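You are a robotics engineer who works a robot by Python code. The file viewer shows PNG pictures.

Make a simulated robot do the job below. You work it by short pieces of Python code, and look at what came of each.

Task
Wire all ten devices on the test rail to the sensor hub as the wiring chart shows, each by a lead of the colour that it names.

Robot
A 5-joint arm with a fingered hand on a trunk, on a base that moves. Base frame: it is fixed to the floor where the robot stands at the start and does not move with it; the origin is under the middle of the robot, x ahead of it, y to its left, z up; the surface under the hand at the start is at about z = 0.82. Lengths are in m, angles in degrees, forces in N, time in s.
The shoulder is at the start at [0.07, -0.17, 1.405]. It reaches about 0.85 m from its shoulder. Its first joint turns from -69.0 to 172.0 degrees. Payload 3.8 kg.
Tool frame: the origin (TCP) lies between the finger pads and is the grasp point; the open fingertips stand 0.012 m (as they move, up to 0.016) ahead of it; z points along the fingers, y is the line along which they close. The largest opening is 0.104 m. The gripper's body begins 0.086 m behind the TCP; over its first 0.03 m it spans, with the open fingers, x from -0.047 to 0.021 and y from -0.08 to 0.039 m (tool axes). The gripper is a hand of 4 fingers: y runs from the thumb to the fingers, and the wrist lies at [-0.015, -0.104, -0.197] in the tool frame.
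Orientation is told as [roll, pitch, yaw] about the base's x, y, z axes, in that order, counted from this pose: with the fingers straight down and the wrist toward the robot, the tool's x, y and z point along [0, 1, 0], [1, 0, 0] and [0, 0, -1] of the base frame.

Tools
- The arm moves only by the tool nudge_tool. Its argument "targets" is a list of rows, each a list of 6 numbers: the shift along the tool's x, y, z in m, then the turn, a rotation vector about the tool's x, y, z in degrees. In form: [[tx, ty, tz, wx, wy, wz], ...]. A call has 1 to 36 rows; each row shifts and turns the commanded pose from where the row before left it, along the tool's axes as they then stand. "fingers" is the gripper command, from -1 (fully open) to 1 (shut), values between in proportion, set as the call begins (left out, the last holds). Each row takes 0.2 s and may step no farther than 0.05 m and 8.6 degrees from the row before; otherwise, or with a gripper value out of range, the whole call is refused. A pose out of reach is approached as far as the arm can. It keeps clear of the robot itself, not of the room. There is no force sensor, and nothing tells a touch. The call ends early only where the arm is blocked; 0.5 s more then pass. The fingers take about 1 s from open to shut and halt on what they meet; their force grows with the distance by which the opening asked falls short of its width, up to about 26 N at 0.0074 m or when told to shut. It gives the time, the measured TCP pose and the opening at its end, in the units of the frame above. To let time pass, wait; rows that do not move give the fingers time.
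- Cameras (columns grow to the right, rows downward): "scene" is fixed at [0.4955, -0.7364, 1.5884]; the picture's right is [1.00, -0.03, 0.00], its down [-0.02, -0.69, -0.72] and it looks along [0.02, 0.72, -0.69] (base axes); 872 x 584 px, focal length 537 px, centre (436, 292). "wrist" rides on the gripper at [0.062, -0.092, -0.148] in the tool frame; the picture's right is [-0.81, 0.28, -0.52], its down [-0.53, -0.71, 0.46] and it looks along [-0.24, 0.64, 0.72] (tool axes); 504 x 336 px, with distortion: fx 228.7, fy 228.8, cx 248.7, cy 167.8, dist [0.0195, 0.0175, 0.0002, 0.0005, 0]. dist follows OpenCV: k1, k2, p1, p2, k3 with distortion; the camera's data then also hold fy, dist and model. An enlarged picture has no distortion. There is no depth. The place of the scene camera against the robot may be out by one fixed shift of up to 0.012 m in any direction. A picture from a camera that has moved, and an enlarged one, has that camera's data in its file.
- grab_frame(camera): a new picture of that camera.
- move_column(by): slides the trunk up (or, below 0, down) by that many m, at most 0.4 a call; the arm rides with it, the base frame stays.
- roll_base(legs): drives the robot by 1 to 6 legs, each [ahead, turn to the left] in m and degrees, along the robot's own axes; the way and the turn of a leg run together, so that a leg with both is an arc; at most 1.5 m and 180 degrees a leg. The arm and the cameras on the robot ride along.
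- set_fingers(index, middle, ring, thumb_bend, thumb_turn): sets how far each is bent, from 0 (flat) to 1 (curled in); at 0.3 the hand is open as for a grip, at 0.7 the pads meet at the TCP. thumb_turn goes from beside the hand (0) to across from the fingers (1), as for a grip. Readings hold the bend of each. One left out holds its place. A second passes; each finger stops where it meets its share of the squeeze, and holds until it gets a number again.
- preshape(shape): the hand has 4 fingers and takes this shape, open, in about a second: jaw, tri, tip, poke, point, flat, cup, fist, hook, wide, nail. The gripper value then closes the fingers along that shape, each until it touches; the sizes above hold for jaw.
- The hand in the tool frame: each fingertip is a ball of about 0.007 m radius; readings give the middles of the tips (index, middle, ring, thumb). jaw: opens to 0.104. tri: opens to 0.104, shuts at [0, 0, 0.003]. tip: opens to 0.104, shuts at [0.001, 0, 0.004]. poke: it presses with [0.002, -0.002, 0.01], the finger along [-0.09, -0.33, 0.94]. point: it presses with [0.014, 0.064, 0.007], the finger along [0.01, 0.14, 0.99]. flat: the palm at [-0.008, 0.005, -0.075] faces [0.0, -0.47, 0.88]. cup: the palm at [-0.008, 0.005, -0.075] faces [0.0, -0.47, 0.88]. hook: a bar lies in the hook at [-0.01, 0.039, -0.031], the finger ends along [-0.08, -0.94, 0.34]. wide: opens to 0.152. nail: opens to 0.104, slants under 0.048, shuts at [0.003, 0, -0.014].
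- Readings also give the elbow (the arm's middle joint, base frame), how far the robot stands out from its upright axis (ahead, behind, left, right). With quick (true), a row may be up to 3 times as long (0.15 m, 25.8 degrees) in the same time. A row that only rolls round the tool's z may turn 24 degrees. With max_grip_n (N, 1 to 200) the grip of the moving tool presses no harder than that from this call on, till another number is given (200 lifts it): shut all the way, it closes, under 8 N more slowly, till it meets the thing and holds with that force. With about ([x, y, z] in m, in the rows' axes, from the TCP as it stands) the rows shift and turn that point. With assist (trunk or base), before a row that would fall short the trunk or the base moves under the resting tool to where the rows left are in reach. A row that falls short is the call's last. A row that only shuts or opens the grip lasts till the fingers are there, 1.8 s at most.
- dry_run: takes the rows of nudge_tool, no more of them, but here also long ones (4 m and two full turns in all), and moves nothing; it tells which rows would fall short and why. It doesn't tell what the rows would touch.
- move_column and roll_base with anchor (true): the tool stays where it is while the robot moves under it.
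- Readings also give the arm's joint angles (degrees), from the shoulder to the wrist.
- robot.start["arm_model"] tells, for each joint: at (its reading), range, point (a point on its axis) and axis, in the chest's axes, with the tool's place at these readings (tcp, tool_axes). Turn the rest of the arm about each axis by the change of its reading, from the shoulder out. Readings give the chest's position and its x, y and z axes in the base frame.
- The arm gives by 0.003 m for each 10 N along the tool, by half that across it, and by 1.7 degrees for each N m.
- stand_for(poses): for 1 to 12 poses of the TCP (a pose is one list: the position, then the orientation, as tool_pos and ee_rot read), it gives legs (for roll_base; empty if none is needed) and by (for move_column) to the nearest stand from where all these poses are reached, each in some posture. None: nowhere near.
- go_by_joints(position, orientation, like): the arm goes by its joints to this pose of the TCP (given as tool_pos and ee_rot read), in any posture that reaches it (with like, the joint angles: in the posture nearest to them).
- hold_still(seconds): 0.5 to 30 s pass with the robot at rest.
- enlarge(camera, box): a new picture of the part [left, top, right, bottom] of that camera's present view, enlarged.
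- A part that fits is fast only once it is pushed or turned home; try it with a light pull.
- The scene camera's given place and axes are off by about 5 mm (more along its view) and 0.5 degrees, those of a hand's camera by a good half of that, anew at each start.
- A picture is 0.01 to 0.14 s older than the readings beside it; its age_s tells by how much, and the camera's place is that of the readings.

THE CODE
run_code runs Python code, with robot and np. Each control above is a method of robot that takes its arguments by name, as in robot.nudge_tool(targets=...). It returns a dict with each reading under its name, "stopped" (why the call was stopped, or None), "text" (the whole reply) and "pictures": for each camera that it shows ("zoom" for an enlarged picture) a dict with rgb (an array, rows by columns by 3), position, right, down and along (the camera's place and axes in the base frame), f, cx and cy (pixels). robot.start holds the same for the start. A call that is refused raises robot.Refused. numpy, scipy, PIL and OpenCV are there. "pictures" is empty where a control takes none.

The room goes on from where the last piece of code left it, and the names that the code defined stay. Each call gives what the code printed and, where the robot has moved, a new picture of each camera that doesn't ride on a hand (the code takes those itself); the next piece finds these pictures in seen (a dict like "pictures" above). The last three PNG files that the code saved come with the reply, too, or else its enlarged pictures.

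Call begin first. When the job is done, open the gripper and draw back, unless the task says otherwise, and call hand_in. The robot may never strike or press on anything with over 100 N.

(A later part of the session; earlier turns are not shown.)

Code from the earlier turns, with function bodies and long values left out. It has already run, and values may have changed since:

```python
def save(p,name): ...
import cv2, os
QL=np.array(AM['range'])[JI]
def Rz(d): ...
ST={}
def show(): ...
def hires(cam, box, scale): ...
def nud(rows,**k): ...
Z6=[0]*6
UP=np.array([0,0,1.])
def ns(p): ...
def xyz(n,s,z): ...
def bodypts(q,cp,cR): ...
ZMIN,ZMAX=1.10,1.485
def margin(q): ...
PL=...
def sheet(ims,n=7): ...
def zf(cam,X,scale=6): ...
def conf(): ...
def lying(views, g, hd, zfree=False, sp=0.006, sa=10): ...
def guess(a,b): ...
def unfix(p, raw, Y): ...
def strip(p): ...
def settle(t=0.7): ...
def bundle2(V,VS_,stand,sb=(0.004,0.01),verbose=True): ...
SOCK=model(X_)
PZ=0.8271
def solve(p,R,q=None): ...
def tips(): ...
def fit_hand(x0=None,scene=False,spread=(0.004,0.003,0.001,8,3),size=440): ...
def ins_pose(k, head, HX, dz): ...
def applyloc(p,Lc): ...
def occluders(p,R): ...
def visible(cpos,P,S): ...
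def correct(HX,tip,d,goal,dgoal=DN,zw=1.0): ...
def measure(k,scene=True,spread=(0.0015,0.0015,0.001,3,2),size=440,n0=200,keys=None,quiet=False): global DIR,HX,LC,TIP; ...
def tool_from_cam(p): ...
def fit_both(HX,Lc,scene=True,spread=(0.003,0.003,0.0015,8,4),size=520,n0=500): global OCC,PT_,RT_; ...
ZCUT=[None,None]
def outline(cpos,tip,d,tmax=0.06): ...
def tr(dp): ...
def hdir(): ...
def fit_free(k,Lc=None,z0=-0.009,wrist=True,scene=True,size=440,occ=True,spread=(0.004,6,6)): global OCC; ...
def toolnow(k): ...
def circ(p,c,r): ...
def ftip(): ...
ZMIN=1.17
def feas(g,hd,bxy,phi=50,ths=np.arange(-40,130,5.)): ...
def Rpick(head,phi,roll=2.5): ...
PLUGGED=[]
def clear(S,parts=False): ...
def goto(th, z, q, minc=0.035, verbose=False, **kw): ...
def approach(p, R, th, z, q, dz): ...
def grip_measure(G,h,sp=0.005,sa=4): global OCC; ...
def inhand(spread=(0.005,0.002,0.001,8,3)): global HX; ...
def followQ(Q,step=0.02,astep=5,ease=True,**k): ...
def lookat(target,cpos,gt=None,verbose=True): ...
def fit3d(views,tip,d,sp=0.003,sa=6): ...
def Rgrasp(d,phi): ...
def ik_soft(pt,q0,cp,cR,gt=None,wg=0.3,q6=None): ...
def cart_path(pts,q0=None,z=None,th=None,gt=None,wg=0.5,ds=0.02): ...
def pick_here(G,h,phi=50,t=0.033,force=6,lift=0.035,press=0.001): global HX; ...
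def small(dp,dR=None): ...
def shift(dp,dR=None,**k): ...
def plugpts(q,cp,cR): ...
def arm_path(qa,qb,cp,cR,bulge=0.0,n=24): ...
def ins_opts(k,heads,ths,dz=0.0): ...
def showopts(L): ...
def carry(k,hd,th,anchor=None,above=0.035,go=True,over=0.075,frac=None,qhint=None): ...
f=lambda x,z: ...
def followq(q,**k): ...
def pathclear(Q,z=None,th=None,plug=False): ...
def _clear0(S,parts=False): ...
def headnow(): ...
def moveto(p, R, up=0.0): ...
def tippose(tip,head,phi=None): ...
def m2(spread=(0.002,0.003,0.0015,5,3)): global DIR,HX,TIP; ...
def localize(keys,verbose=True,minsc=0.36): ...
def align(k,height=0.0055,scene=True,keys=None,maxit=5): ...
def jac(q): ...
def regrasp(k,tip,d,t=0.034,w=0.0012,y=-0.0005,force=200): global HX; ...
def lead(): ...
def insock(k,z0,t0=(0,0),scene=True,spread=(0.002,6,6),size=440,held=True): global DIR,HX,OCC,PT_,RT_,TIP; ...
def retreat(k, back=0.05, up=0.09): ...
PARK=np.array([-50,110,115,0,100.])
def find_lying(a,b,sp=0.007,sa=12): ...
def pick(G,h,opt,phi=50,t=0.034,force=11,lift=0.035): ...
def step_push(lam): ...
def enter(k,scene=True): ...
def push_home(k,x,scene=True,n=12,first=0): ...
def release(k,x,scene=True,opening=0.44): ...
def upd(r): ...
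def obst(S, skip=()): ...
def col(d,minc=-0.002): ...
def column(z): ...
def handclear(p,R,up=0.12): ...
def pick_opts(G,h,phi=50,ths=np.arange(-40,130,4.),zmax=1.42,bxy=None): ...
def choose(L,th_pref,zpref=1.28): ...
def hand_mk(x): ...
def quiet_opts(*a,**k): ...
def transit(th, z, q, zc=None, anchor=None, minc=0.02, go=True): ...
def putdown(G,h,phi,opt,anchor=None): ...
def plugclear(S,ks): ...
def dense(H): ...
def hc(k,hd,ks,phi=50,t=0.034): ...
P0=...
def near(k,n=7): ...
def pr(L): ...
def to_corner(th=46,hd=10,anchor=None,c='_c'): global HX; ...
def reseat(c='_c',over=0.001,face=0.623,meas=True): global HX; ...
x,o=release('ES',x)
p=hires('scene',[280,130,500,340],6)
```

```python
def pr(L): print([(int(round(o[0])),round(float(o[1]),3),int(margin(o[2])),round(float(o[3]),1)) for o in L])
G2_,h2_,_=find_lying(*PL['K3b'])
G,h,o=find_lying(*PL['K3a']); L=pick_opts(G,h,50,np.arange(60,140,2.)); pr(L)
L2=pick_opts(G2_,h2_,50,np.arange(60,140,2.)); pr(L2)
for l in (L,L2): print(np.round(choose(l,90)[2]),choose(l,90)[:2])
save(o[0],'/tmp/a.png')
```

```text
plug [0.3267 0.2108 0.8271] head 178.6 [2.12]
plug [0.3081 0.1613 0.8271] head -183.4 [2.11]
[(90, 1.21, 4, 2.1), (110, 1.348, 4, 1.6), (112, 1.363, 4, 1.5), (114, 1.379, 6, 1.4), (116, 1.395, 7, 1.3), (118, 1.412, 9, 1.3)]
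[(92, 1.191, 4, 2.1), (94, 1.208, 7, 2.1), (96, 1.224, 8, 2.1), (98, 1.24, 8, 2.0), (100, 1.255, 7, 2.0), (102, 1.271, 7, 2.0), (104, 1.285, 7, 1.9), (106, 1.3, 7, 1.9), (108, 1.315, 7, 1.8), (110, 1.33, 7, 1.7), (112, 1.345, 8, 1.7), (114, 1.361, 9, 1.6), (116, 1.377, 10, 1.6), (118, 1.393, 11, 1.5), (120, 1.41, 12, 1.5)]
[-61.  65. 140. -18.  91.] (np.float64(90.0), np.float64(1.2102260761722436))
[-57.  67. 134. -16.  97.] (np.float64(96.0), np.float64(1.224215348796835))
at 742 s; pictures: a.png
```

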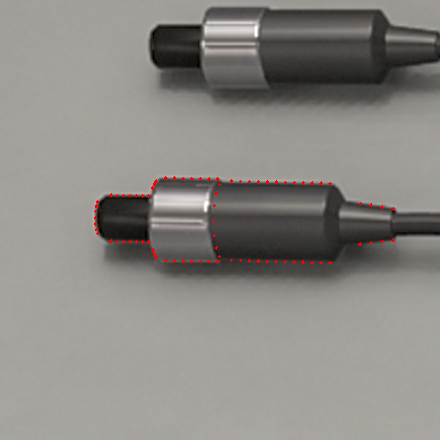

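```python
def ins_at(k,hd,bxy,ths=np.arange(20,125,2.)):
    keep=ST['cp'].copy(); ST['cp']=np.r_[bxy,keep[2]]
    try: return ins_opts(k,[hd],ths)
    finally: ST['cp']=keep
HX=np.array([0.034,0.001,0,50,0])
for bn,bs in((0.078,-0.01),(0.03,-0.01),(-0.01,-0.01),(0.03,0.08),(0.03,-0.08)):
    b=xyz(bn,bs,0)[:2]; s=''
    for k,hd in(('_c',10),('6',12),('8',12),('9',-3),('1',15),('3',15),('5',15)):
        L=ins_at(k,hd,b); s+=' | %s '%k+(('%d..%d z%.2f-%.2f g%.1f'%(L[0]['th'],L[-1]['th'],L[0]['z'],L[-1]['z'],np.median([o['g'] for o in L]))) if L else '-')
    print(bn,bs,s); s=''
    for k,(x,y,h_) in P0.items():
        if k[:2] in('Y1','K1'): continue
        L=pick_opts(np.array([x,y,PZ]),h_,50,np.arange(40,160,4.),bxy=b); s+=' | %s '%k+(('%d..%d m%d'%(L[0][0],L[-1][0],max(margin(o[2]) for o in L))) if L else '-')
    print('    ',s)
```

```text
0.078 -0.01  | _c 38..60 z1.19-1.41 g1.9 | 6 56..70 z1.18-1.40 g1.4 | 8 48..64 z1.19-1.39 g1.7 | 9 46..58 z1.19-1.39 g1.3 | 1 58..74 z1.18-1.40 g1.6 | 3 52..70 z1.20-1.41 g1.8 | 5 46..66 z1.19-1.40 g2.0
      | Y2a - | K3a 112..116 m7 | K3b 92..116 m10 | Y3a 96..132 m15 | G2a 104..108 m31 | K4a 144..144 m5 | K4b 116..148 m12
0.03 -0.01  | _c 42..62 z1.20-1.40 g1.9 | 6 58..72 z1.18-1.39 g1.5 | 8 52..68 z1.20-1.40 g1.7 | 9 50..62 z1.21-1.40 g1.3 | 1 62..78 z1.20-1.40 g1.7 | 3 56..74 z1.20-1.40 g1.9 | 5 50..72 z1.19-1.41 g2.0
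      | Y2a 60..60 m6 | K3a 80..116 m10 | K3b 88..116 m12 | Y3a 96..136 m14 | G2a 104..108 m29 | K4a 116..116 m7 | K4b 108..144 m11
-0.01 -0.01  | _c 46..66 z1.21-1.40 g2.0 | 6 60..76 z1.18-1.40 g1.6 | 8 54..72 z1.19-1.41 g1.8 | 9 52..64 z1.20-1.38 g1.4 | 1 64..82 z1.18-1.40 g1.7 | 3 60..78 z1.21-1.40 g1.9 | 5 54..80 z1.18-1.41 g2.2
      | Y2a 60..64 m9 | K3a 80..112 m12 | K3b 84..116 m16 | Y3a 92..136 m17 | G2a 100..112 m34 | K4a 112..116 m12 | K4b 108..116 m18
0.03 0.08  | _c 36..60 z1.19-1.40 g2.2 | 6 50..68 z1.19-1.41 g1.8 | 8 44..64 z1.19-1.41 g1.9 | 9 42..58 z1.20-1.41 g1.6 | 1 54..74 z1.19-1.41 g1.9 | 3 50..72 z1.20-1.41 g2.1 | 5 46..74 z1.18-1.40 g2.4
      | Y2a - | K3a 68..68 m6 | K3b 76..112 m8 | Y3a 84..132 m11 | G2a 92..104 m26 | K4a 128..148 m14 | K4b 104..132 m8
0.03 -0.08  | _c 48..66 z1.19-1.40 g1.7 | 6 66..78 z1.19-1.40 g1.3 | 8 58..72 z1.19-1.39 g1.5 | 9 56..62 z1.19-1.30 g1.2 | 1 68..82 z1.19-1.39 g1.5 | 3 62..78 z1.21-1.41 g1.7 | 5 56..74 z1.21-1.41 g1.9
      | Y2a 72..76 m7 | K3a 92..116 m13 | K3b 96..120 m18 | Y3a 104..140 m18 | G2a 108..116 m37 | K4a 120..124 m8 | K4b 116..124 m17
at 742 s; pictures: none, as the robot has not moved
```

```python
def rebase(bn,bs,minc=0.03,plug=False,sign=None):
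    b=xyz(bn,bs,0)[:2]; d=b-ST['cp'][:2]; L=np.linalg.norm(d); a=np.degrees(np.arctan2(d[1],d[0])); best=None
    for sg in (1,-1) if sign is None else (sign,):
        t=a if sg>0 else a+180; t=ST['th']+(t-ST['th']+180)%360-180
        C=[(ST['cp'],x) for x in np.linspace(ST['th'],t,20)]+[(ST['cp']+np.r_[d,0]*u,t) for u in np.linspace(0,1,10)]
        mc=min(clear(np.vstack([bodypts(ST['q'],cp,Rz(x))]+([plugpts(ST['q'],cp,Rz(x))] if plug else []))).min() for cp,x in C)
        if mc>minc and(best is None or abs(t-ST['th'])<abs(best[0]-ST['th'])): best=(t,sg,mc)
    assert best,'no clear way'; t,sg,mc=best
    if abs(t-ST['th'])>1: upd(robot.roll_base(legs=[[0,float(t-ST['th'])]]))
    upd(robot.roll_base(legs=[[float(sg*L),0]])); print('base',np.round(ns(ST['cp'])[:2],3),'th %.1f clear %.3f'%(ST['th'],mc))
rebase(-0.01,-0.01)
L=pick_opts(G,h,50,np.arange(60,140,2.)); pr(L); opt=choose(L,88); print(opt)
o=pick(G,h,opt); HX[1]=0.0025; HX[2]=0; show(); save(sheet(o,len(o)),'/tmp/a.png')
```

```text
base [-0.016 -0.01 ] th 19.1 clear 0.193
[(78, 1.179, 13, 2.2), (80, 1.195, 12, 2.2), (82, 1.211, 11, 2.3), (84, 1.225, 10, 2.3), (86, 1.239, 9, 2.3), (88, 1.253, 8, 2.3), (90, 1.265, 8, 2.3), (92, 1.278, 7, 2.3), (94, 1.29, 7, 2.3), (96, 1.302, 7, 2.3), (98, 1.314, 7, 2.2), (100, 1.326, 7, 2.2), (102, 1.337, 7, 2.2), (104, 1.349, 7, 2.1), (106, 1.361, 8, 2.1), (108, 1.372, 8, 2.0), (110, 1.384, 9, 2.0), (112, 1.397, 10, 1.9), (114, 1.409, 11, 1.9)]
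(np.float64(86.0), np.float64(1.239165430760718), array([-56.503 ,  76.7061, 122.6575,  -0.3996, 100.651 ]), np.float64(2.317406817186418))
  followq short [-51. 103. 117.  -0. 100.] want [-57.  77. 123.  -0. 101.]
 pick offset [ -2.5  -6.1 -20.4] head -184.5 [1.21]
 pick offset [-1.   1.  -7.5] head -184.5 [1.54]
HX [33.3  4.5  2.  47.1  1.8] [1.76] open 0.0115 [  0.9  12.6   3.6  -0.3 -12.    3. ]
t 764.3 p [0.2423, 0.251, 0.8653] e [40.2, 2.8, 87.1] q [-56.9  76.5 123.1  -0.8 100.5] chest [-0.0078, -0.0139, 1.2753] th 86.54 open 0.0115
at 764 s; pictures: scene, a.png
```

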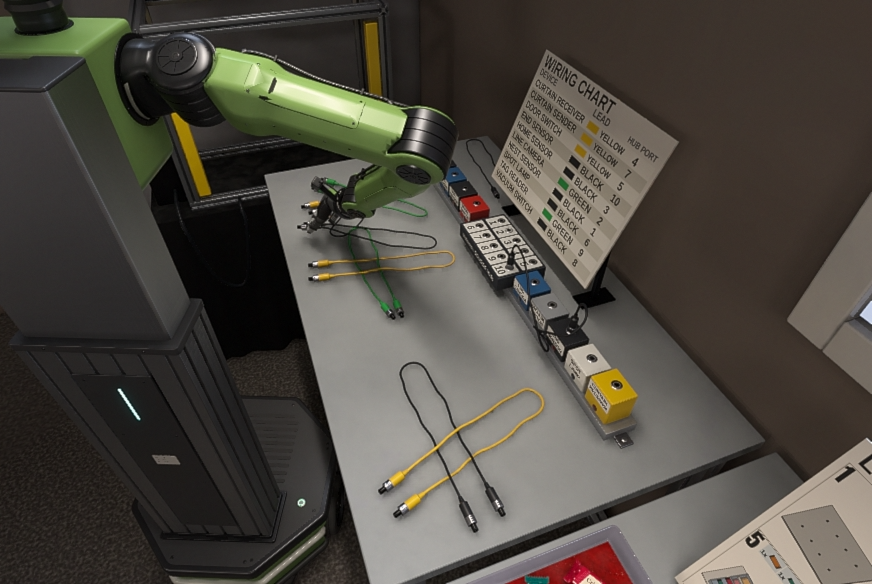

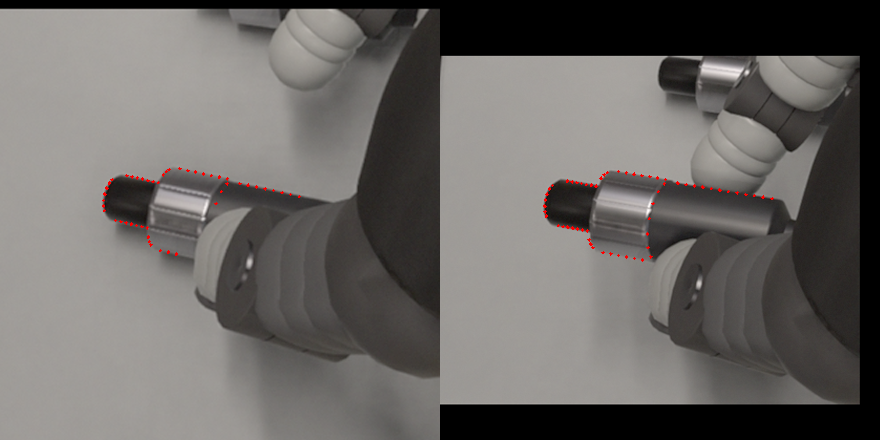

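```python
o=to_corner(th=56,anchor=G2_); print(ns(PT_),ns(ST['p']),headnow())
save(sheet(o,2),'/tmp/a.png')
```

```text
carry: zc 1.398 turn at 0.00 clear 0.044 far 0.47 len 0.47 [[0.31, 0.16, 0.99], [0.35, 0.04, 0.99], [0.38, -0.04, 0.98], [0.46, -0.07, 0.97], [0.53, -0.11, 0.96], [0.6, -0.15, 0.95]]
t 775.8 p [0.61, 0.0495, 0.8932] e [-50.1, 0.1, 118.5] q [-38.5  67.1  91.6  14.5  -6.3] chest [-0.0079, -0.0144, 1.338] th 55.60 open 0.0115
  loc [-0.3  0.8  0. ] ['LC', '5'] of 2
HX [32.6  3.9  1.1 47.9  0.6] [1.33, 0.57] | tip-sock n,s,z [ 1.7  4.6 29.5] tilt [2.  0.9] open 0.0115
[ 0.5943 -0.148   0.8935] [ 0.5939 -0.1477  0.8932] 9.806826737940721
at 776 s; pictures: scene, a.png
```

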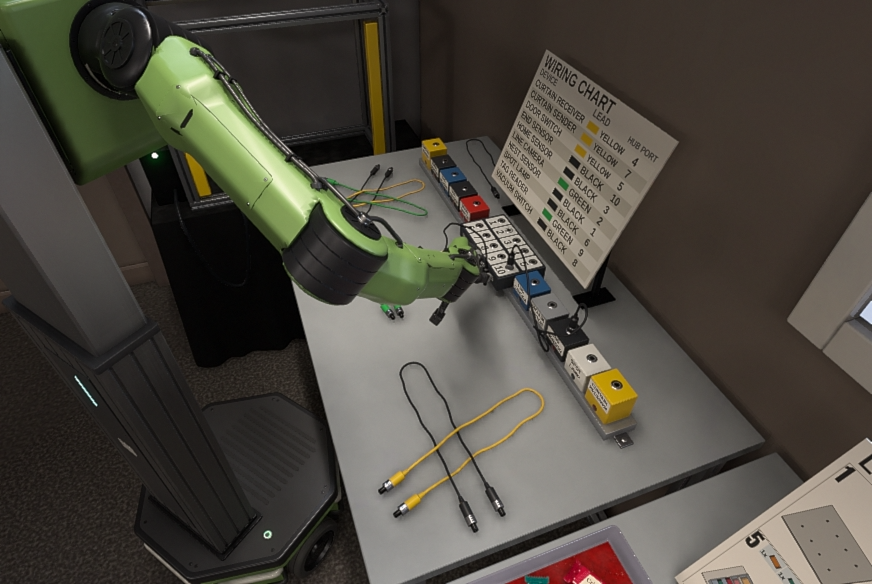

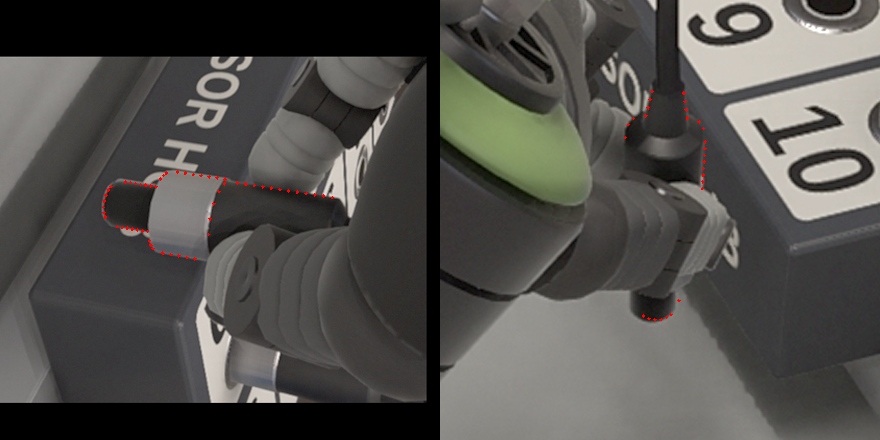

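```python
o=reseat(over=0.002)[1:]
assert HX[1]<0.0019
carry('6',10,67,anchor=G2_); ZCUT[1]=None; o2=measure('6',spread=(0.002,0.002,0.0015,6,3)); o+=align('6') or o2; save(sheet(o,4),'/tmp/a.png')
```

```text
reseat 12.3 8.9
  loc [ 0.6 -0.8 -0. ] ['LC', '5'] of 2
HX [32.8 -0.3  0.5 49.2 -6.2] [1.36, 0.74] | tip-sock n,s,z [ 2.6 -2.6 29.8] tilt [ 1.8 -5.9] open 0.0081
 carry: zc 1.366 turn at 0.25 clear 0.023 far 0.47 len 0.21 [[0.6, -0.15, 0.93], [0.61, -0.14, 0.94], [0.62, -0.04, 0.94], [0.63, -0.01, 0.95], [0.65, 0.01, 0.97], [0.66, 0.02, 0.98]]
t 792.4 p [0.6188, 0.2319, 0.9436] e [-49.2, -6.3, 118.9] q [-30.   71.   96.4   2.4   9. ] chest [-0.0061, -0.014, 1.323] th 66.97 open 0.0081
  loc [-0.1  0.6 -0.6] ['6', '7', '1', '2', 'DS', '8'] of 6
HX [33.2  0.7  1.  47.7 -5.8] [1.27, 0.9] | tip-sock n,s,z [ 2.7  1.6 33.1] tilt [1.4 0.9] open 0.0081
HX [33.1  0.3  0.8 47.9 -5.8] [1.36, 0.89] | tip-sock n,s,z [-0.6  0.4  6.7] tilt [1.1 0.8] open 0.0081
HX [33.3  0.9  1.3 48.  -6. ] [1.36, 0.82] | tip-sock n,s,z [0.1 0.2 6.1] tilt [1.  0.7] open 0.0081
at 796 s; pictures: scene, a.png
```

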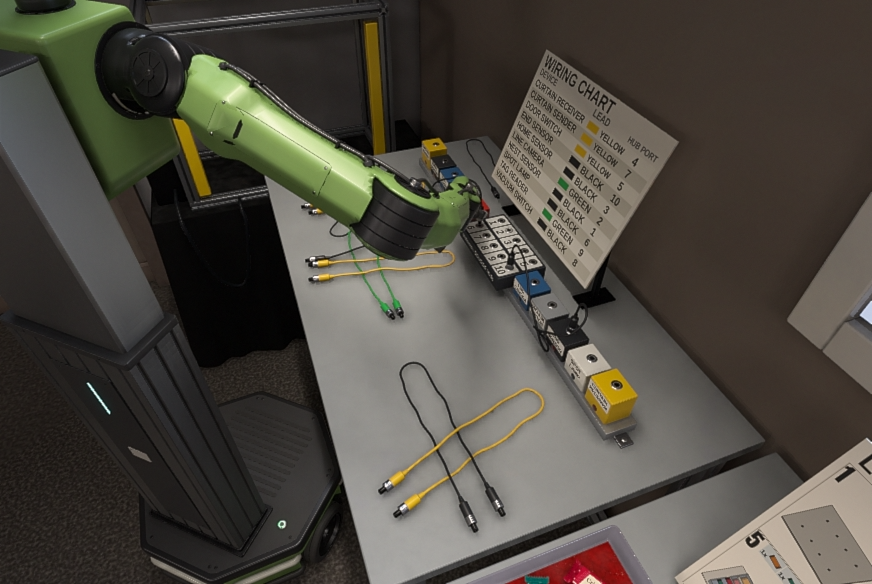

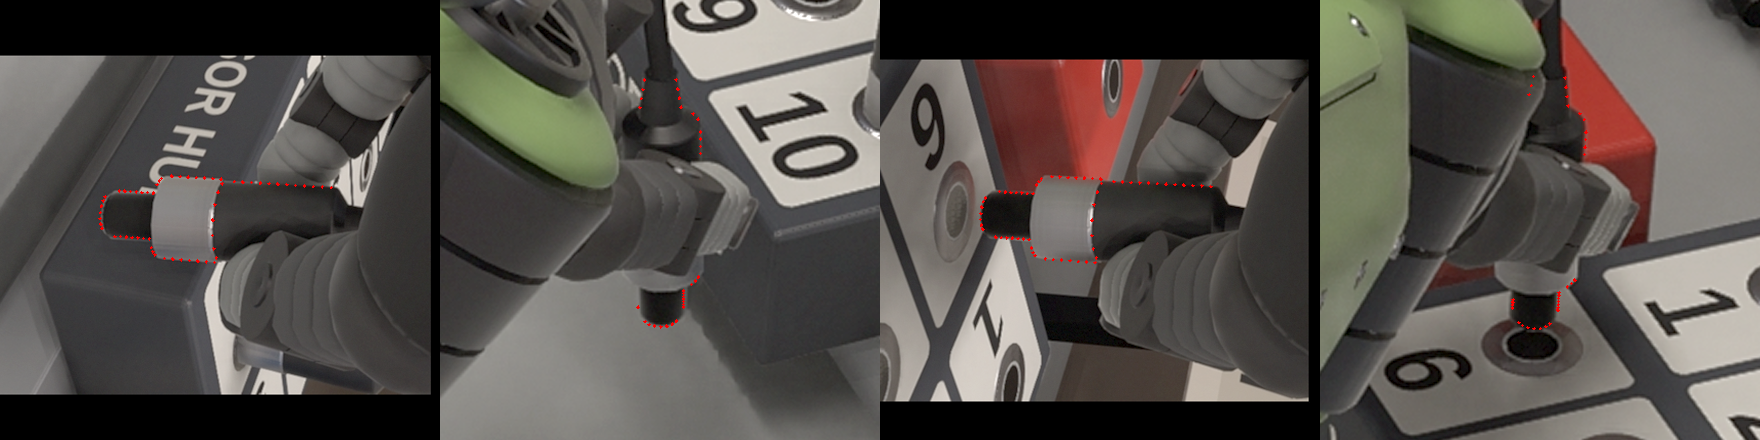

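```python
def seat(k,opening=0.6,scene=True,go=True):
    x,o=enter(k,scene=scene)
    if x[0]>0.004 and abs(HX[1])<0.0022: x,o=push_home(k,x,scene=scene)
    if x[0]>0.011 and go:
        x,o2=release(k,x,scene=scene,opening=opening); o=o+o2
    return x,o
x,o=seat('6',0.55); save(sheet(o,4),'/tmp/a.png')
```

```text
6 depth 4.8 tilt n 3.0 s 0.3 [0.97, 0.23] HX [31.7 -0.   1.4 46.3 -6.7] tool [-3.7 -2.1 29.5] [  1.1  13.3   3.8  -2.1 -10.8   3.2]
6 depth 6.0 tilt n -0.8 s -0.5 [0.96, 0.2] HX [32.1  0.5  2.1 50.2 -6.9] tool [-2.  -2.6 28.7] [  1.1  13.3   3.8  -2.5 -11.2   2.4]
6 depth 6.6 tilt n 0.3 s 0.1 [0.85, 0.22] HX [31.8  0.8  2.4 49.  -6.6] tool [-2.7 -3.2 27.8] [ 0.8 12.9  4.7 -2.  -9.2  1.7]
6 depth 6.9 tilt n 0.4 s 2.0 [0.83, 0.21] HX [31.  -0.2  1.9 48.6 -4.7] tool [-2.  -3.4 26.7] [ 0.1 12.5  4.4 -2.  -9.2  1.7]
6 depth 7.8 tilt n -2.3 s -0.8 [0.81, 0.22] HX [31.7  1.3  3.  51.9 -7. ] tool [-1.9 -3.5 26.6] [ 0.3 13.   5.2 -2.  -9.2  1.7]
6 depth 9.5 tilt n -1.8 s 0.6 [0.76, 0.18] HX [31.8  1.2  3.1 51.  -5.8] tool [-2.1 -4.3 24.9] [ 0.4 13.3  4.8 -2.  -9.2  1.7]
6 depth 10.0 tilt n 0.5 s 3.2 [0.76, 0.16] HX [31.5  0.1  2.4 48.7 -3.4] tool [-2.1 -4.4 24. ] [-0.1 14.9  5.3 -2.  -9.2  1.7]
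6 depth 11.8 tilt n -3.8 s -1.0 [0.69, 0.19] HX [31.6  1.7  3.8 53.8 -6.7] tool [-1.6 -4.4 22.5] [-0.1 14.9  5.3 -2.  -9.2  1.7]
6 depth 11.9 tilt n -2.1 s -0.8 [0.71, 0.19] HX [31.3  1.6  3.7 52.  -6.8] tool [-2.2 -4.4 22.1] [-0.1 14.9  5.3 -1.9 -8.5  1.9]
6 depth 11.7 tilt n -0.9 s 0.3 [0.84, 0.24] HX [30.9  0.2  6.8 50.5 -5.6] tool [-1.1 -7.3 21.7] [ -0.1  19.2   5.2  -0.3 -20.1   2.9]
at 816 s; pictures: scene, a.png
```

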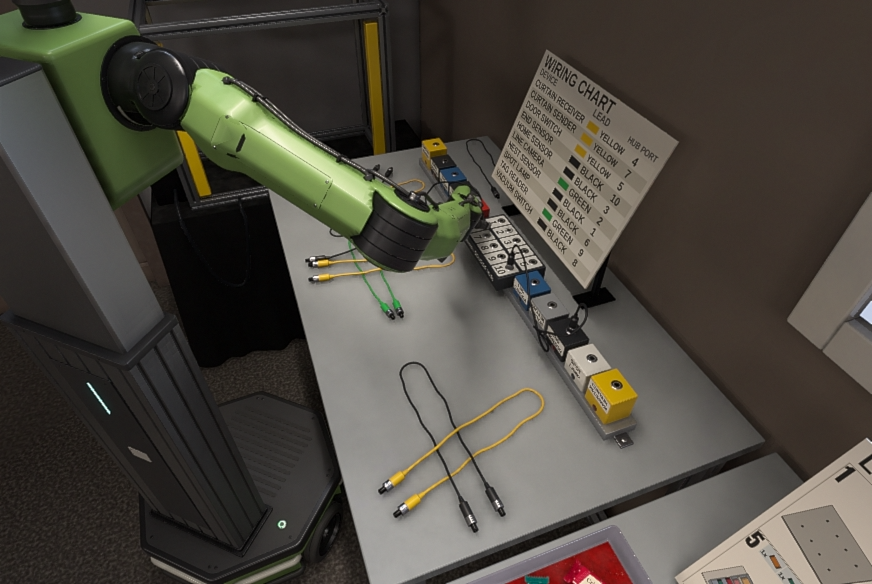

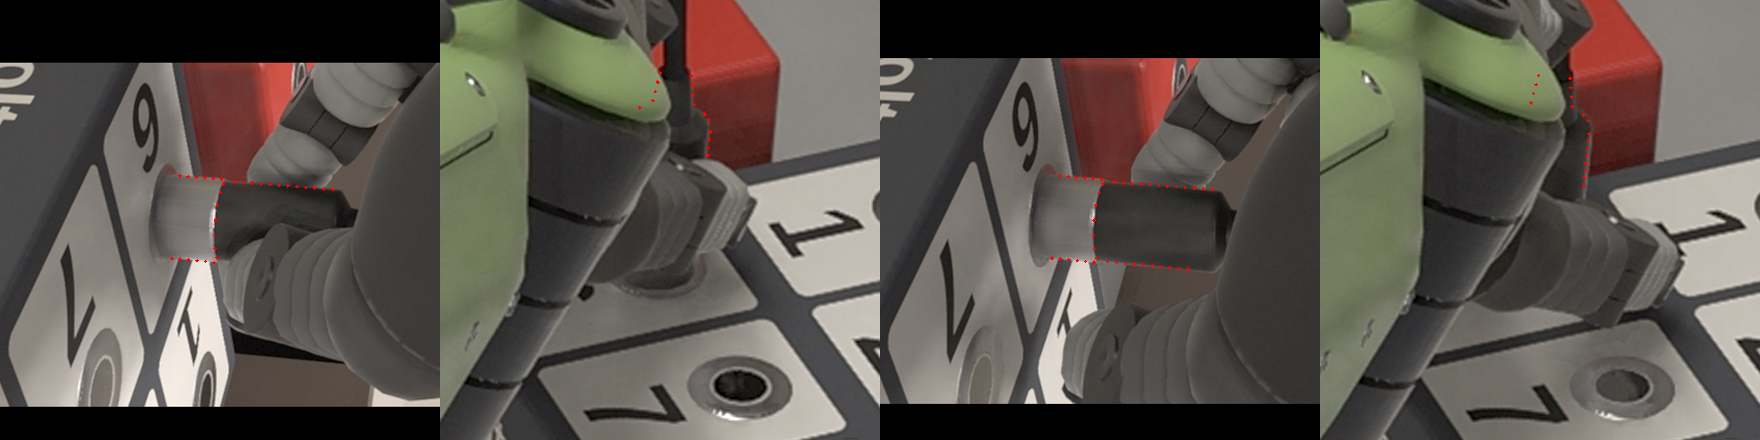

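```python
retreat('6')
def push_home(k,x,scene=True,n=12,first=0):
    nud([Z6],fingers=1,max_grip_n=200); t0=HX[0]; home=0; o=[]
    for i in range(first,n):
        lam=(0.0012 if i<3 else 0.0005)-0.7*np.clip(HX[2]-YREF[0]-0.0004,-0.001,0.002)*np.sign(lead()@ST['R'][:,1])
        step_push(lam); x,o=insock(k,x[0]+0.0007,x[1:3],scene=scene,spread=(0.002,4,4)); home+=x[0]>0.011
        if home>=2 or abs(HX[1]-0.0005)>0.0032 or HX[0]<t0-0.0045: break
    return x,o
YREF=[0.001]
def seat(k,opening=0.6,scene=True,go=True):
    YREF[0]=np.clip(HX[2],0,0.0012); x,o=enter(k,scene=scene)
    if x[0]>0.004 and abs(HX[1])<0.0022: x,o=push_home(k,x,scene=scene)
    if x[0]>0.011 and go:
        x,o2=release(k,x,scene=scene,opening=opening); o=o+o2
    return x,o
def look(box=(280,130,560,340),scale=4,park=True):
    if park: goto(75,1.47,PARK); settle(0.5)
    p=hires('scene',list(box),scale); im=np.clip(255*(p['rgb']/255.)**0.75,0,255).astype(np.uint8).copy()
    for u in range(int(np.ceil(box[0]/20))*20,box[2],20): cv2.putText(im,str(u),(int((u-box[0])*scale)-14,12),0,0.4,(0,255,255),1); cv2.line(im,(int((u-box[0])*scale),14),(int((u-box[0])*scale),20),(0,255,255),1)
    for v in range(int(np.ceil(box[1]/20))*20,box[3],20): cv2.putText(im,str(v),(0,int((v-box[1])*scale)+4),0,0.4,(0,255,255),1); cv2.line(im,(26,int((v-box[1])*scale)),(32,int((v-box[1])*scale)),(0,255,255),1)
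    save(im,'/tmp/a.png'); global LB; LB=(box,scale)
def px(u,v): return (LB[0][0]+u/LB[1],LB[0][1]+v/LB[1])
look()
```

```text
at 828 s; pictures: scene, a.png
```

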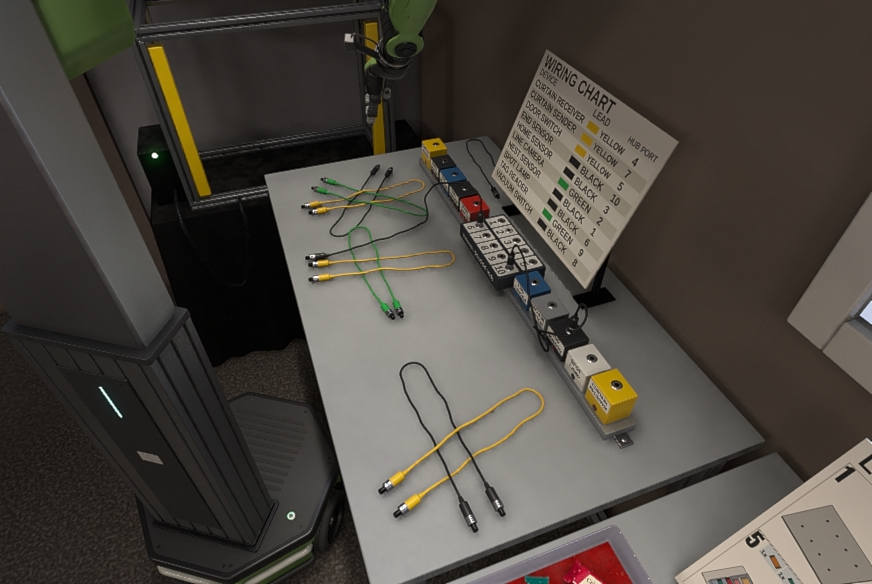

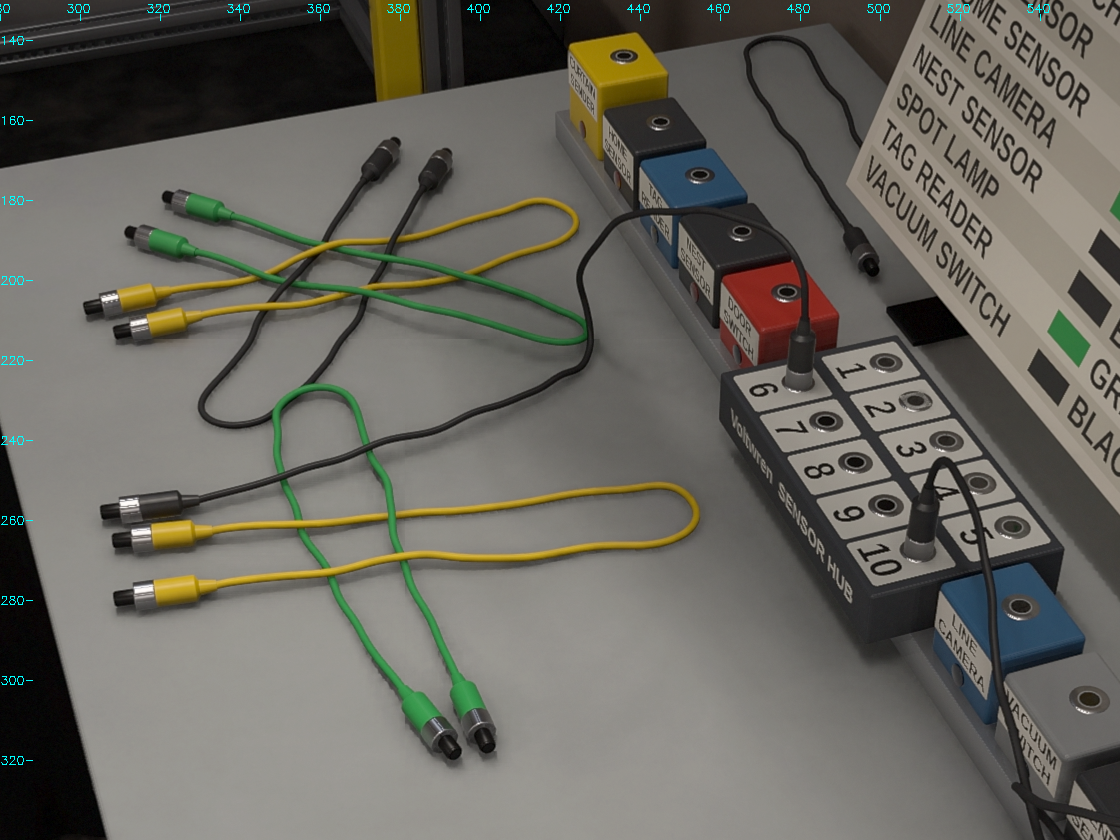

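```python
G,h,o=find_lying(px(114,598),px(218,585)); Gb,hb,_=find_lying(px(113,540),px(212,531))
for bn,bs in((None,None),(-0.06,-0.01),(-0.01,-0.1),(-0.06,-0.1),(-0.01,-0.2)):
    L=pick_opts(G,h,50,np.arange(40,140,3.),bxy=None if bn is None else xyz(bn,bs,0)[:2]); print(bn,bs); pr(L)
save(o[0],'/tmp/a.png')
```

```text
plug [0.3048 0.021  0.8271] head -169.9 [2.0]
plug [0.3125 0.0667 0.8271] head -172.7 [1.9]
None None
[(61, 1.18, 7, 2.2), (64, 1.201, 5, 2.3), (130, 1.418, 4, 1.7)]
-0.06 -0.01
[(61, 1.174, 10, 2.0), (64, 1.196, 7, 2.2), (67, 1.216, 5, 2.4), (127, 1.402, 4, 2.2), (130, 1.409, 7, 2.3), (133, 1.416, 10, 2.7), (136, 1.42, 14, 3.5)]
-0.01 -0.1
[(73, 1.175, 11, 2.2), (76, 1.197, 8, 2.3), (79, 1.217, 6, 2.4), (82, 1.234, 4, 2.5), (124, 1.408, 4, 2.0)]
-0.06 -0.1
[(73, 1.179, 12, 2.1), (76, 1.202, 10, 2.3), (79, 1.222, 8, 2.4), (82, 1.24, 6, 2.5), (85, 1.256, 5, 2.6), (88, 1.271, 4, 2.6), (118, 1.385, 4, 2.4), (121, 1.395, 5, 2.4), (124, 1.406, 6, 2.3), (127, 1.416, 8, 2.3)]
-0.01 -0.2
[(88, 1.191, 13, 2.2), (91, 1.214, 11, 2.3), (94, 1.234, 10, 2.4), (97, 1.254, 8, 2.4), (100, 1.272, 7, 2.4), (103, 1.289, 7, 2.4), (106, 1.305, 6, 2.4), (109, 1.321, 6, 2.4), (112, 1.337, 6, 2.3), (115, 1.352, 7, 2.3), (118, 1.367, 7, 2.2), (121, 1.383, 8, 2.2), (124, 1.398, 9, 2.1), (127, 1.414, 11, 2.1)]
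at 828 s; pictures: a.png
```

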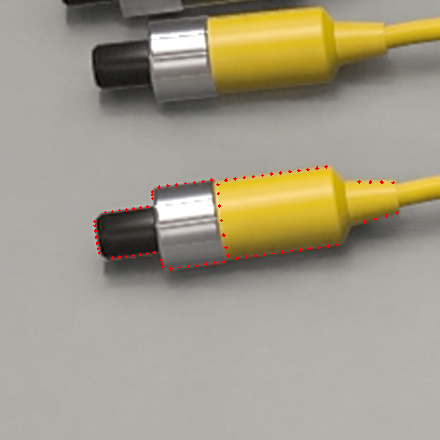

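```python
print(QL,ZMIN,ZMAX)
for phi in(54,58,62,66):
    L=pick_opts(G,h,phi,np.arange(40,140,4.)); print(phi); pr(L)
    if L: print(np.round(choose(L,70)[2]))
```

```text
[[ -66.  170.]
 [ -23.  147.]
 [   2.  144.]
 [-115.  115.]
 [-172.  172.]] 1.17 1.485
54
[(60, 1.181, 8, 2.1), (64, 1.208, 4, 2.3)]
[-61. 103. 125.  12.  92.]
58
[(60, 1.188, 8, 2.2), (64, 1.215, 4, 2.4)]
[-62. 102. 127.   7.  89.]
62
[(60, 1.192, 7, 2.2), (64, 1.219, 4, 2.4)]
[-62. 102. 129.   1.  86.]
66
[(60, 1.195, 7, 2.2), (64, 1.221, 4, 2.4)]
[-62. 101. 132.  -4.  83.]
at 828 s; pictures: none, as the robot has not moved
```

```python
print(ST['r']['trunk travel left (down, up)'],ST['cp'])
opt=pick_opts(G,h,52,[62.])[0]; print(opt)
o=pick(G,h,opt,phi=52); HX[1]=0.0025; HX[2]=0; show(); save(sheet(o,len(o)),'/tmp/a.png')
assert ST['r']['opening']>0.005
o+=to_corner(th=56,anchor=Gb); save(sheet(o,4),'/tmp/a.png')
```

```text
[-0.924, 0.016] [-0.0076 -0.0135  1.471 ]
(62.0, np.float64(1.1917369843315706), array([-59.3041, 105.6169, 125.3081,  14.9924,  95.0738]), np.float64(2.2366960239175504))
 pick offset [  1.1   1.5 -15.5] head -170.7 [1.45]
 pick offset [ 0.2 -0.3 -5.6] head -170.1 [1.66]
HX [34.9  4.6  1.4 50.5  0.6] [1.75] open 0.0086 [  1.3  13.    4.    1.1 -11.3   3.1]
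t 843.6 p [0.2849, 0.1186, 0.8631] e [38.1, 2.6, 100.0] q [-59.2 105.7 125.3  15.   95.5] chest [-0.0064, -0.0135, 1.2247] th 62.01 open 0.0086
 carry: zc 1.401 turn at 0.00 clear 0.044 far 0.38 len 0.36 [[0.31, 0.02, 1.04], [0.31, -0.0, 1.04], [0.35, -0.02, 1.03], [0.43, -0.06, 1.0], [0.52, -0.1, 0.98], [0.6, -0.15, 0.95]]
t 854.0 p [0.6129, 0.049, 0.8956] e [-49.9, 0.1, 118.5] q [-38.6  67.2  91.3  14.7  -6. ] chest [-0.0075, -0.0151, 1.3409] th 55.74 open 0.0086
  loc [ 0.2 -0.5 -0.1] ['LC', '5'] of 2
HX [34.3  3.4  0.6 52.5 -0.6] [1.23, 0.89] | tip-sock n,s,z [-0.7  2.4 28.7] tilt [-2.5 -1.2] open 0.0086
at 854 s; pictures: scene, a.png
```

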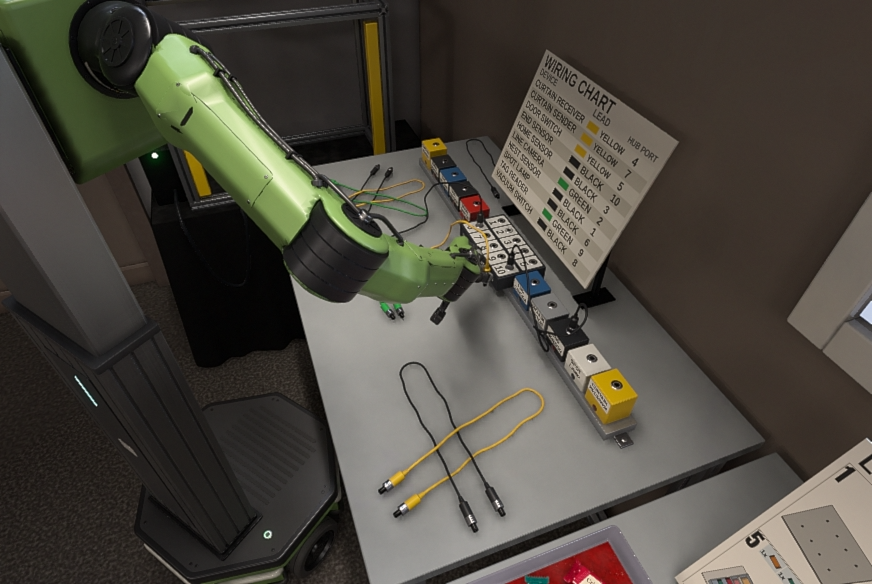

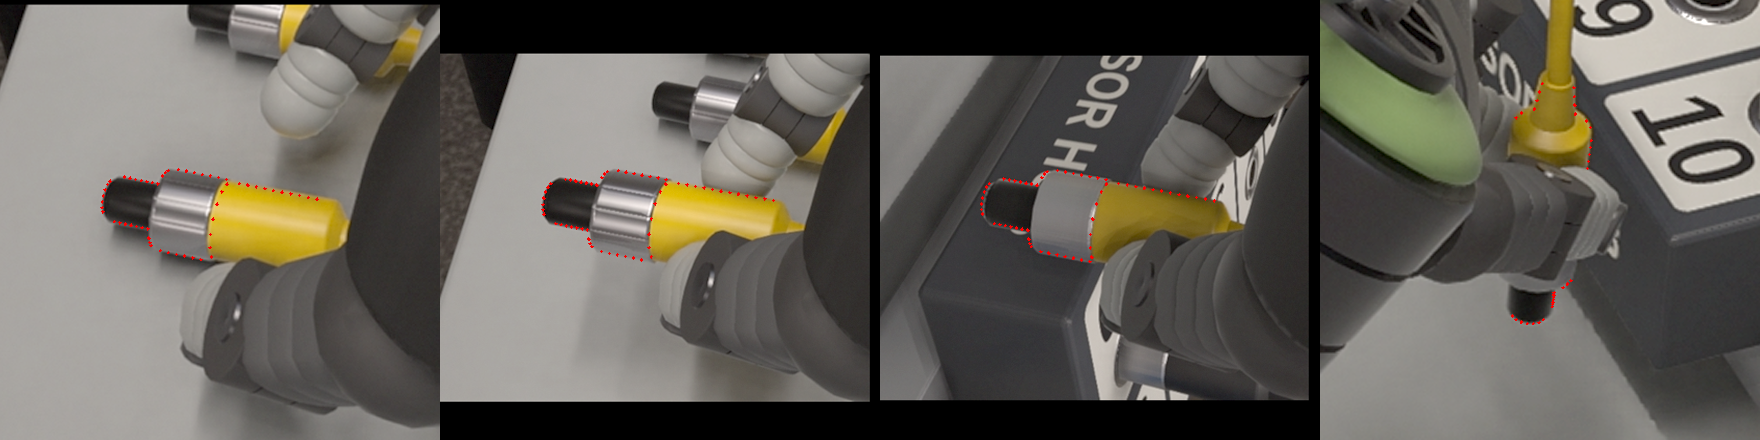

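```python
SOCK['_c']=xyz(0.623-0.0072-0.016,-0.1485,0.829)
def to_socket(k,hd,th,anchor=None,scene=True):
    carry(k,hd,th,anchor=anchor,over=0.085); ZCUT[1]=None; o2=measure(k,scene=scene,spread=(0.002,0.002,0.0015,6,3)); return align(k,scene=scene) or o2
o=reseat(over=0.0017)[1:]
assert HX[1]<0.0019
o+=to_socket('7',8,64,Gb); save(sheet(o,4),'/tmp/a.png')
```

```text
reseat 13.0 7.2
  loc [ 0.8 -0.  -1. ] ['LC', '5'] of 2
HX [35.2  1.4  0.8 50.4 -6.5] [1.33, 0.94] | tip-sock n,s,z [ 2.3 -2.3 29.5] tilt [ 0.6 -6.5] open 0.0071
 carry: zc 1.389 turn at 0.00 clear 0.034 far 0.39 len 0.17 [[0.6, -0.15, 0.95], [0.61, -0.09, 0.95], [0.62, -0.05, 0.95], [0.63, -0.04, 0.97], [0.64, -0.03, 0.98], [0.66, -0.02, 1.0]]
t 868.4 p [0.6301, 0.195, 0.9434] e [-50.5, -6.4, 116.6] q [-29.5  67.9  94.9   3.9   5.1] chest [-0.0079, -0.014, 1.3357] th 64.09 open 0.0072
  loc [ 0.4  0.7 -0.8] ['7', '8', '2', '3', '9'] of 5
HX [35.3  1.   0.5 48.3 -4.2] [1.25, 1.01] | tip-sock n,s,z [ 1.9  1.9 32. ] tilt [2.  2.6] open 0.0072
HX [35.1  0.6  0.1 48.9 -5.8] [1.44, 0.84] | tip-sock n,s,z [-1.4 -1.9  5.2] tilt [-0.6 -1.7] open 0.0073
HX [35.1  0.4 -0.1 48.3 -4.8] [1.36, 0.91] | tip-sock n,s,z [-1.4 -0.7  5.7] tilt [-0.2 -0.6] open 0.0073
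HX [35.2  0.3 -0.3 47.9 -4.2] [1.36, 0.97] | tip-sock n,s,z [-0.3 -1.2  5.6] tilt [0.1 0. ] open 0.0073
HX [35.3  0.5 -0.  48.1 -4.6] [1.35, 0.95] | tip-sock n,s,z [-0.7 -0.1  6.3] tilt [ 0.1 -0.4] open 0.0073
HX [35.1  0.1 -0.2 48.  -4.5] [1.34, 0.99] | tip-sock n,s,z [-0.8 -0.3  6.4] tilt [ 0.2 -0.3] open 0.0073
at 875 s; pictures: scene, a.png
```

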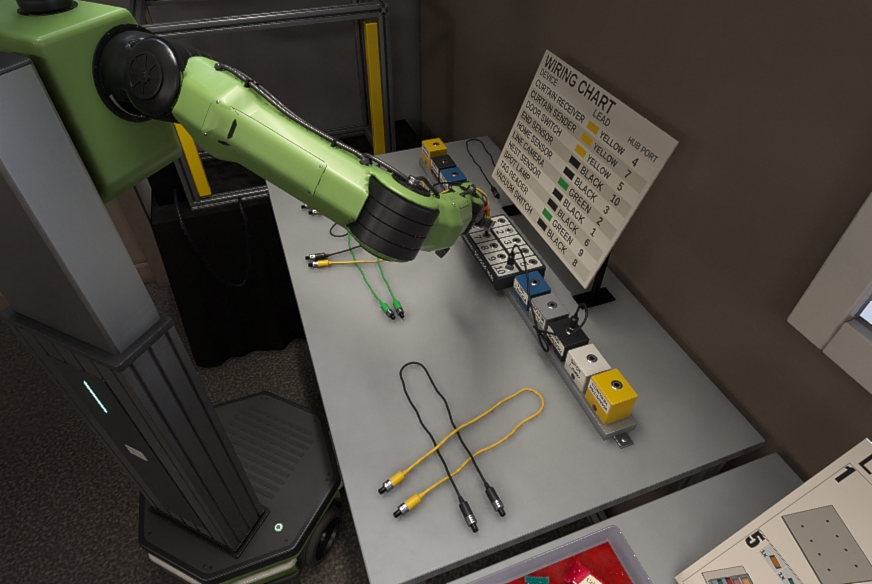

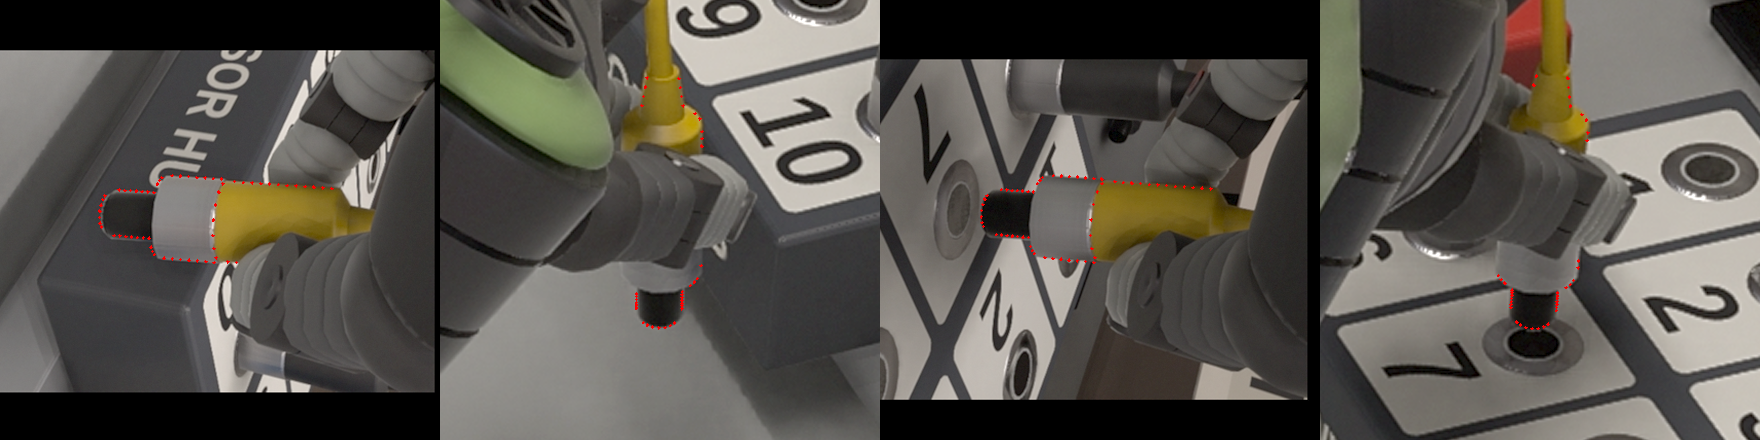

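```python
x,o=seat('7',0.58); save(sheet(o,4),'/tmp/a.png')
```

```text
7 depth 0.7 tilt n 2.2 s 0.2 [0.57, 0.6] HX [32.1  0.3 -1.5 46.2 -4.5] tool [-3.3  0.1 34.1] [ 0.4 11.9  4.5 -3.8 -9.9  1.7]
at 878 s; pictures: scene, a.png
```

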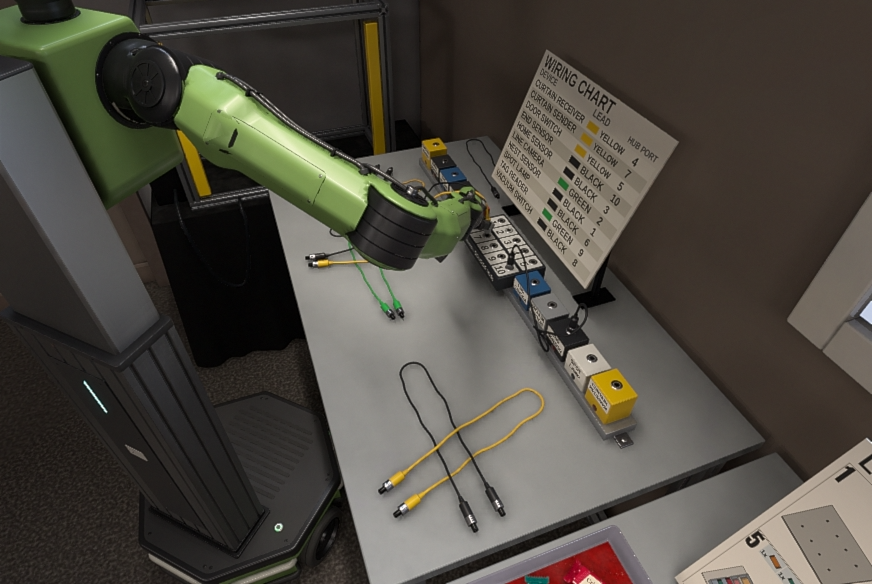

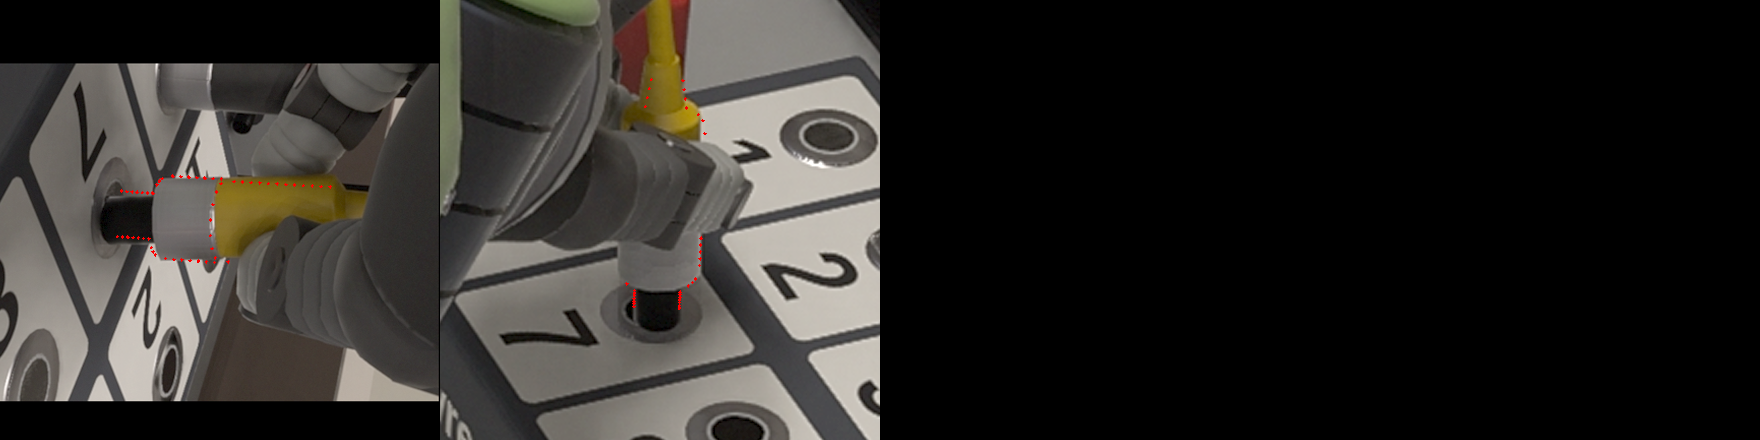

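```python
shift(UP*0.003+0.0015*lead()*[1,1,0]); col(0.011); settle(0.5); HX=np.array([0.034,0.0005,0,48,-7.]); o=measure('7',spread=(0.003,0.002,0.002,6,6),n0=400); print(ftip()); save(sheet(o,2),'/tmp/a.png')
```

```text
loc [-0.1  0.2 -0.5] ['8', '2', '3', '9'] of 5
HX [33.9  1.1  0.3 46.8 -7.7] [1.51, 0.95] | tip-sock n,s,z [ 2.1 -1.2  9.4] tilt [ 1.7 -3.2] open 0.007
[  0.4  12.    5.5  -1.7 -12.7   3.3]
at 881 s; pictures: scene, a.png
```

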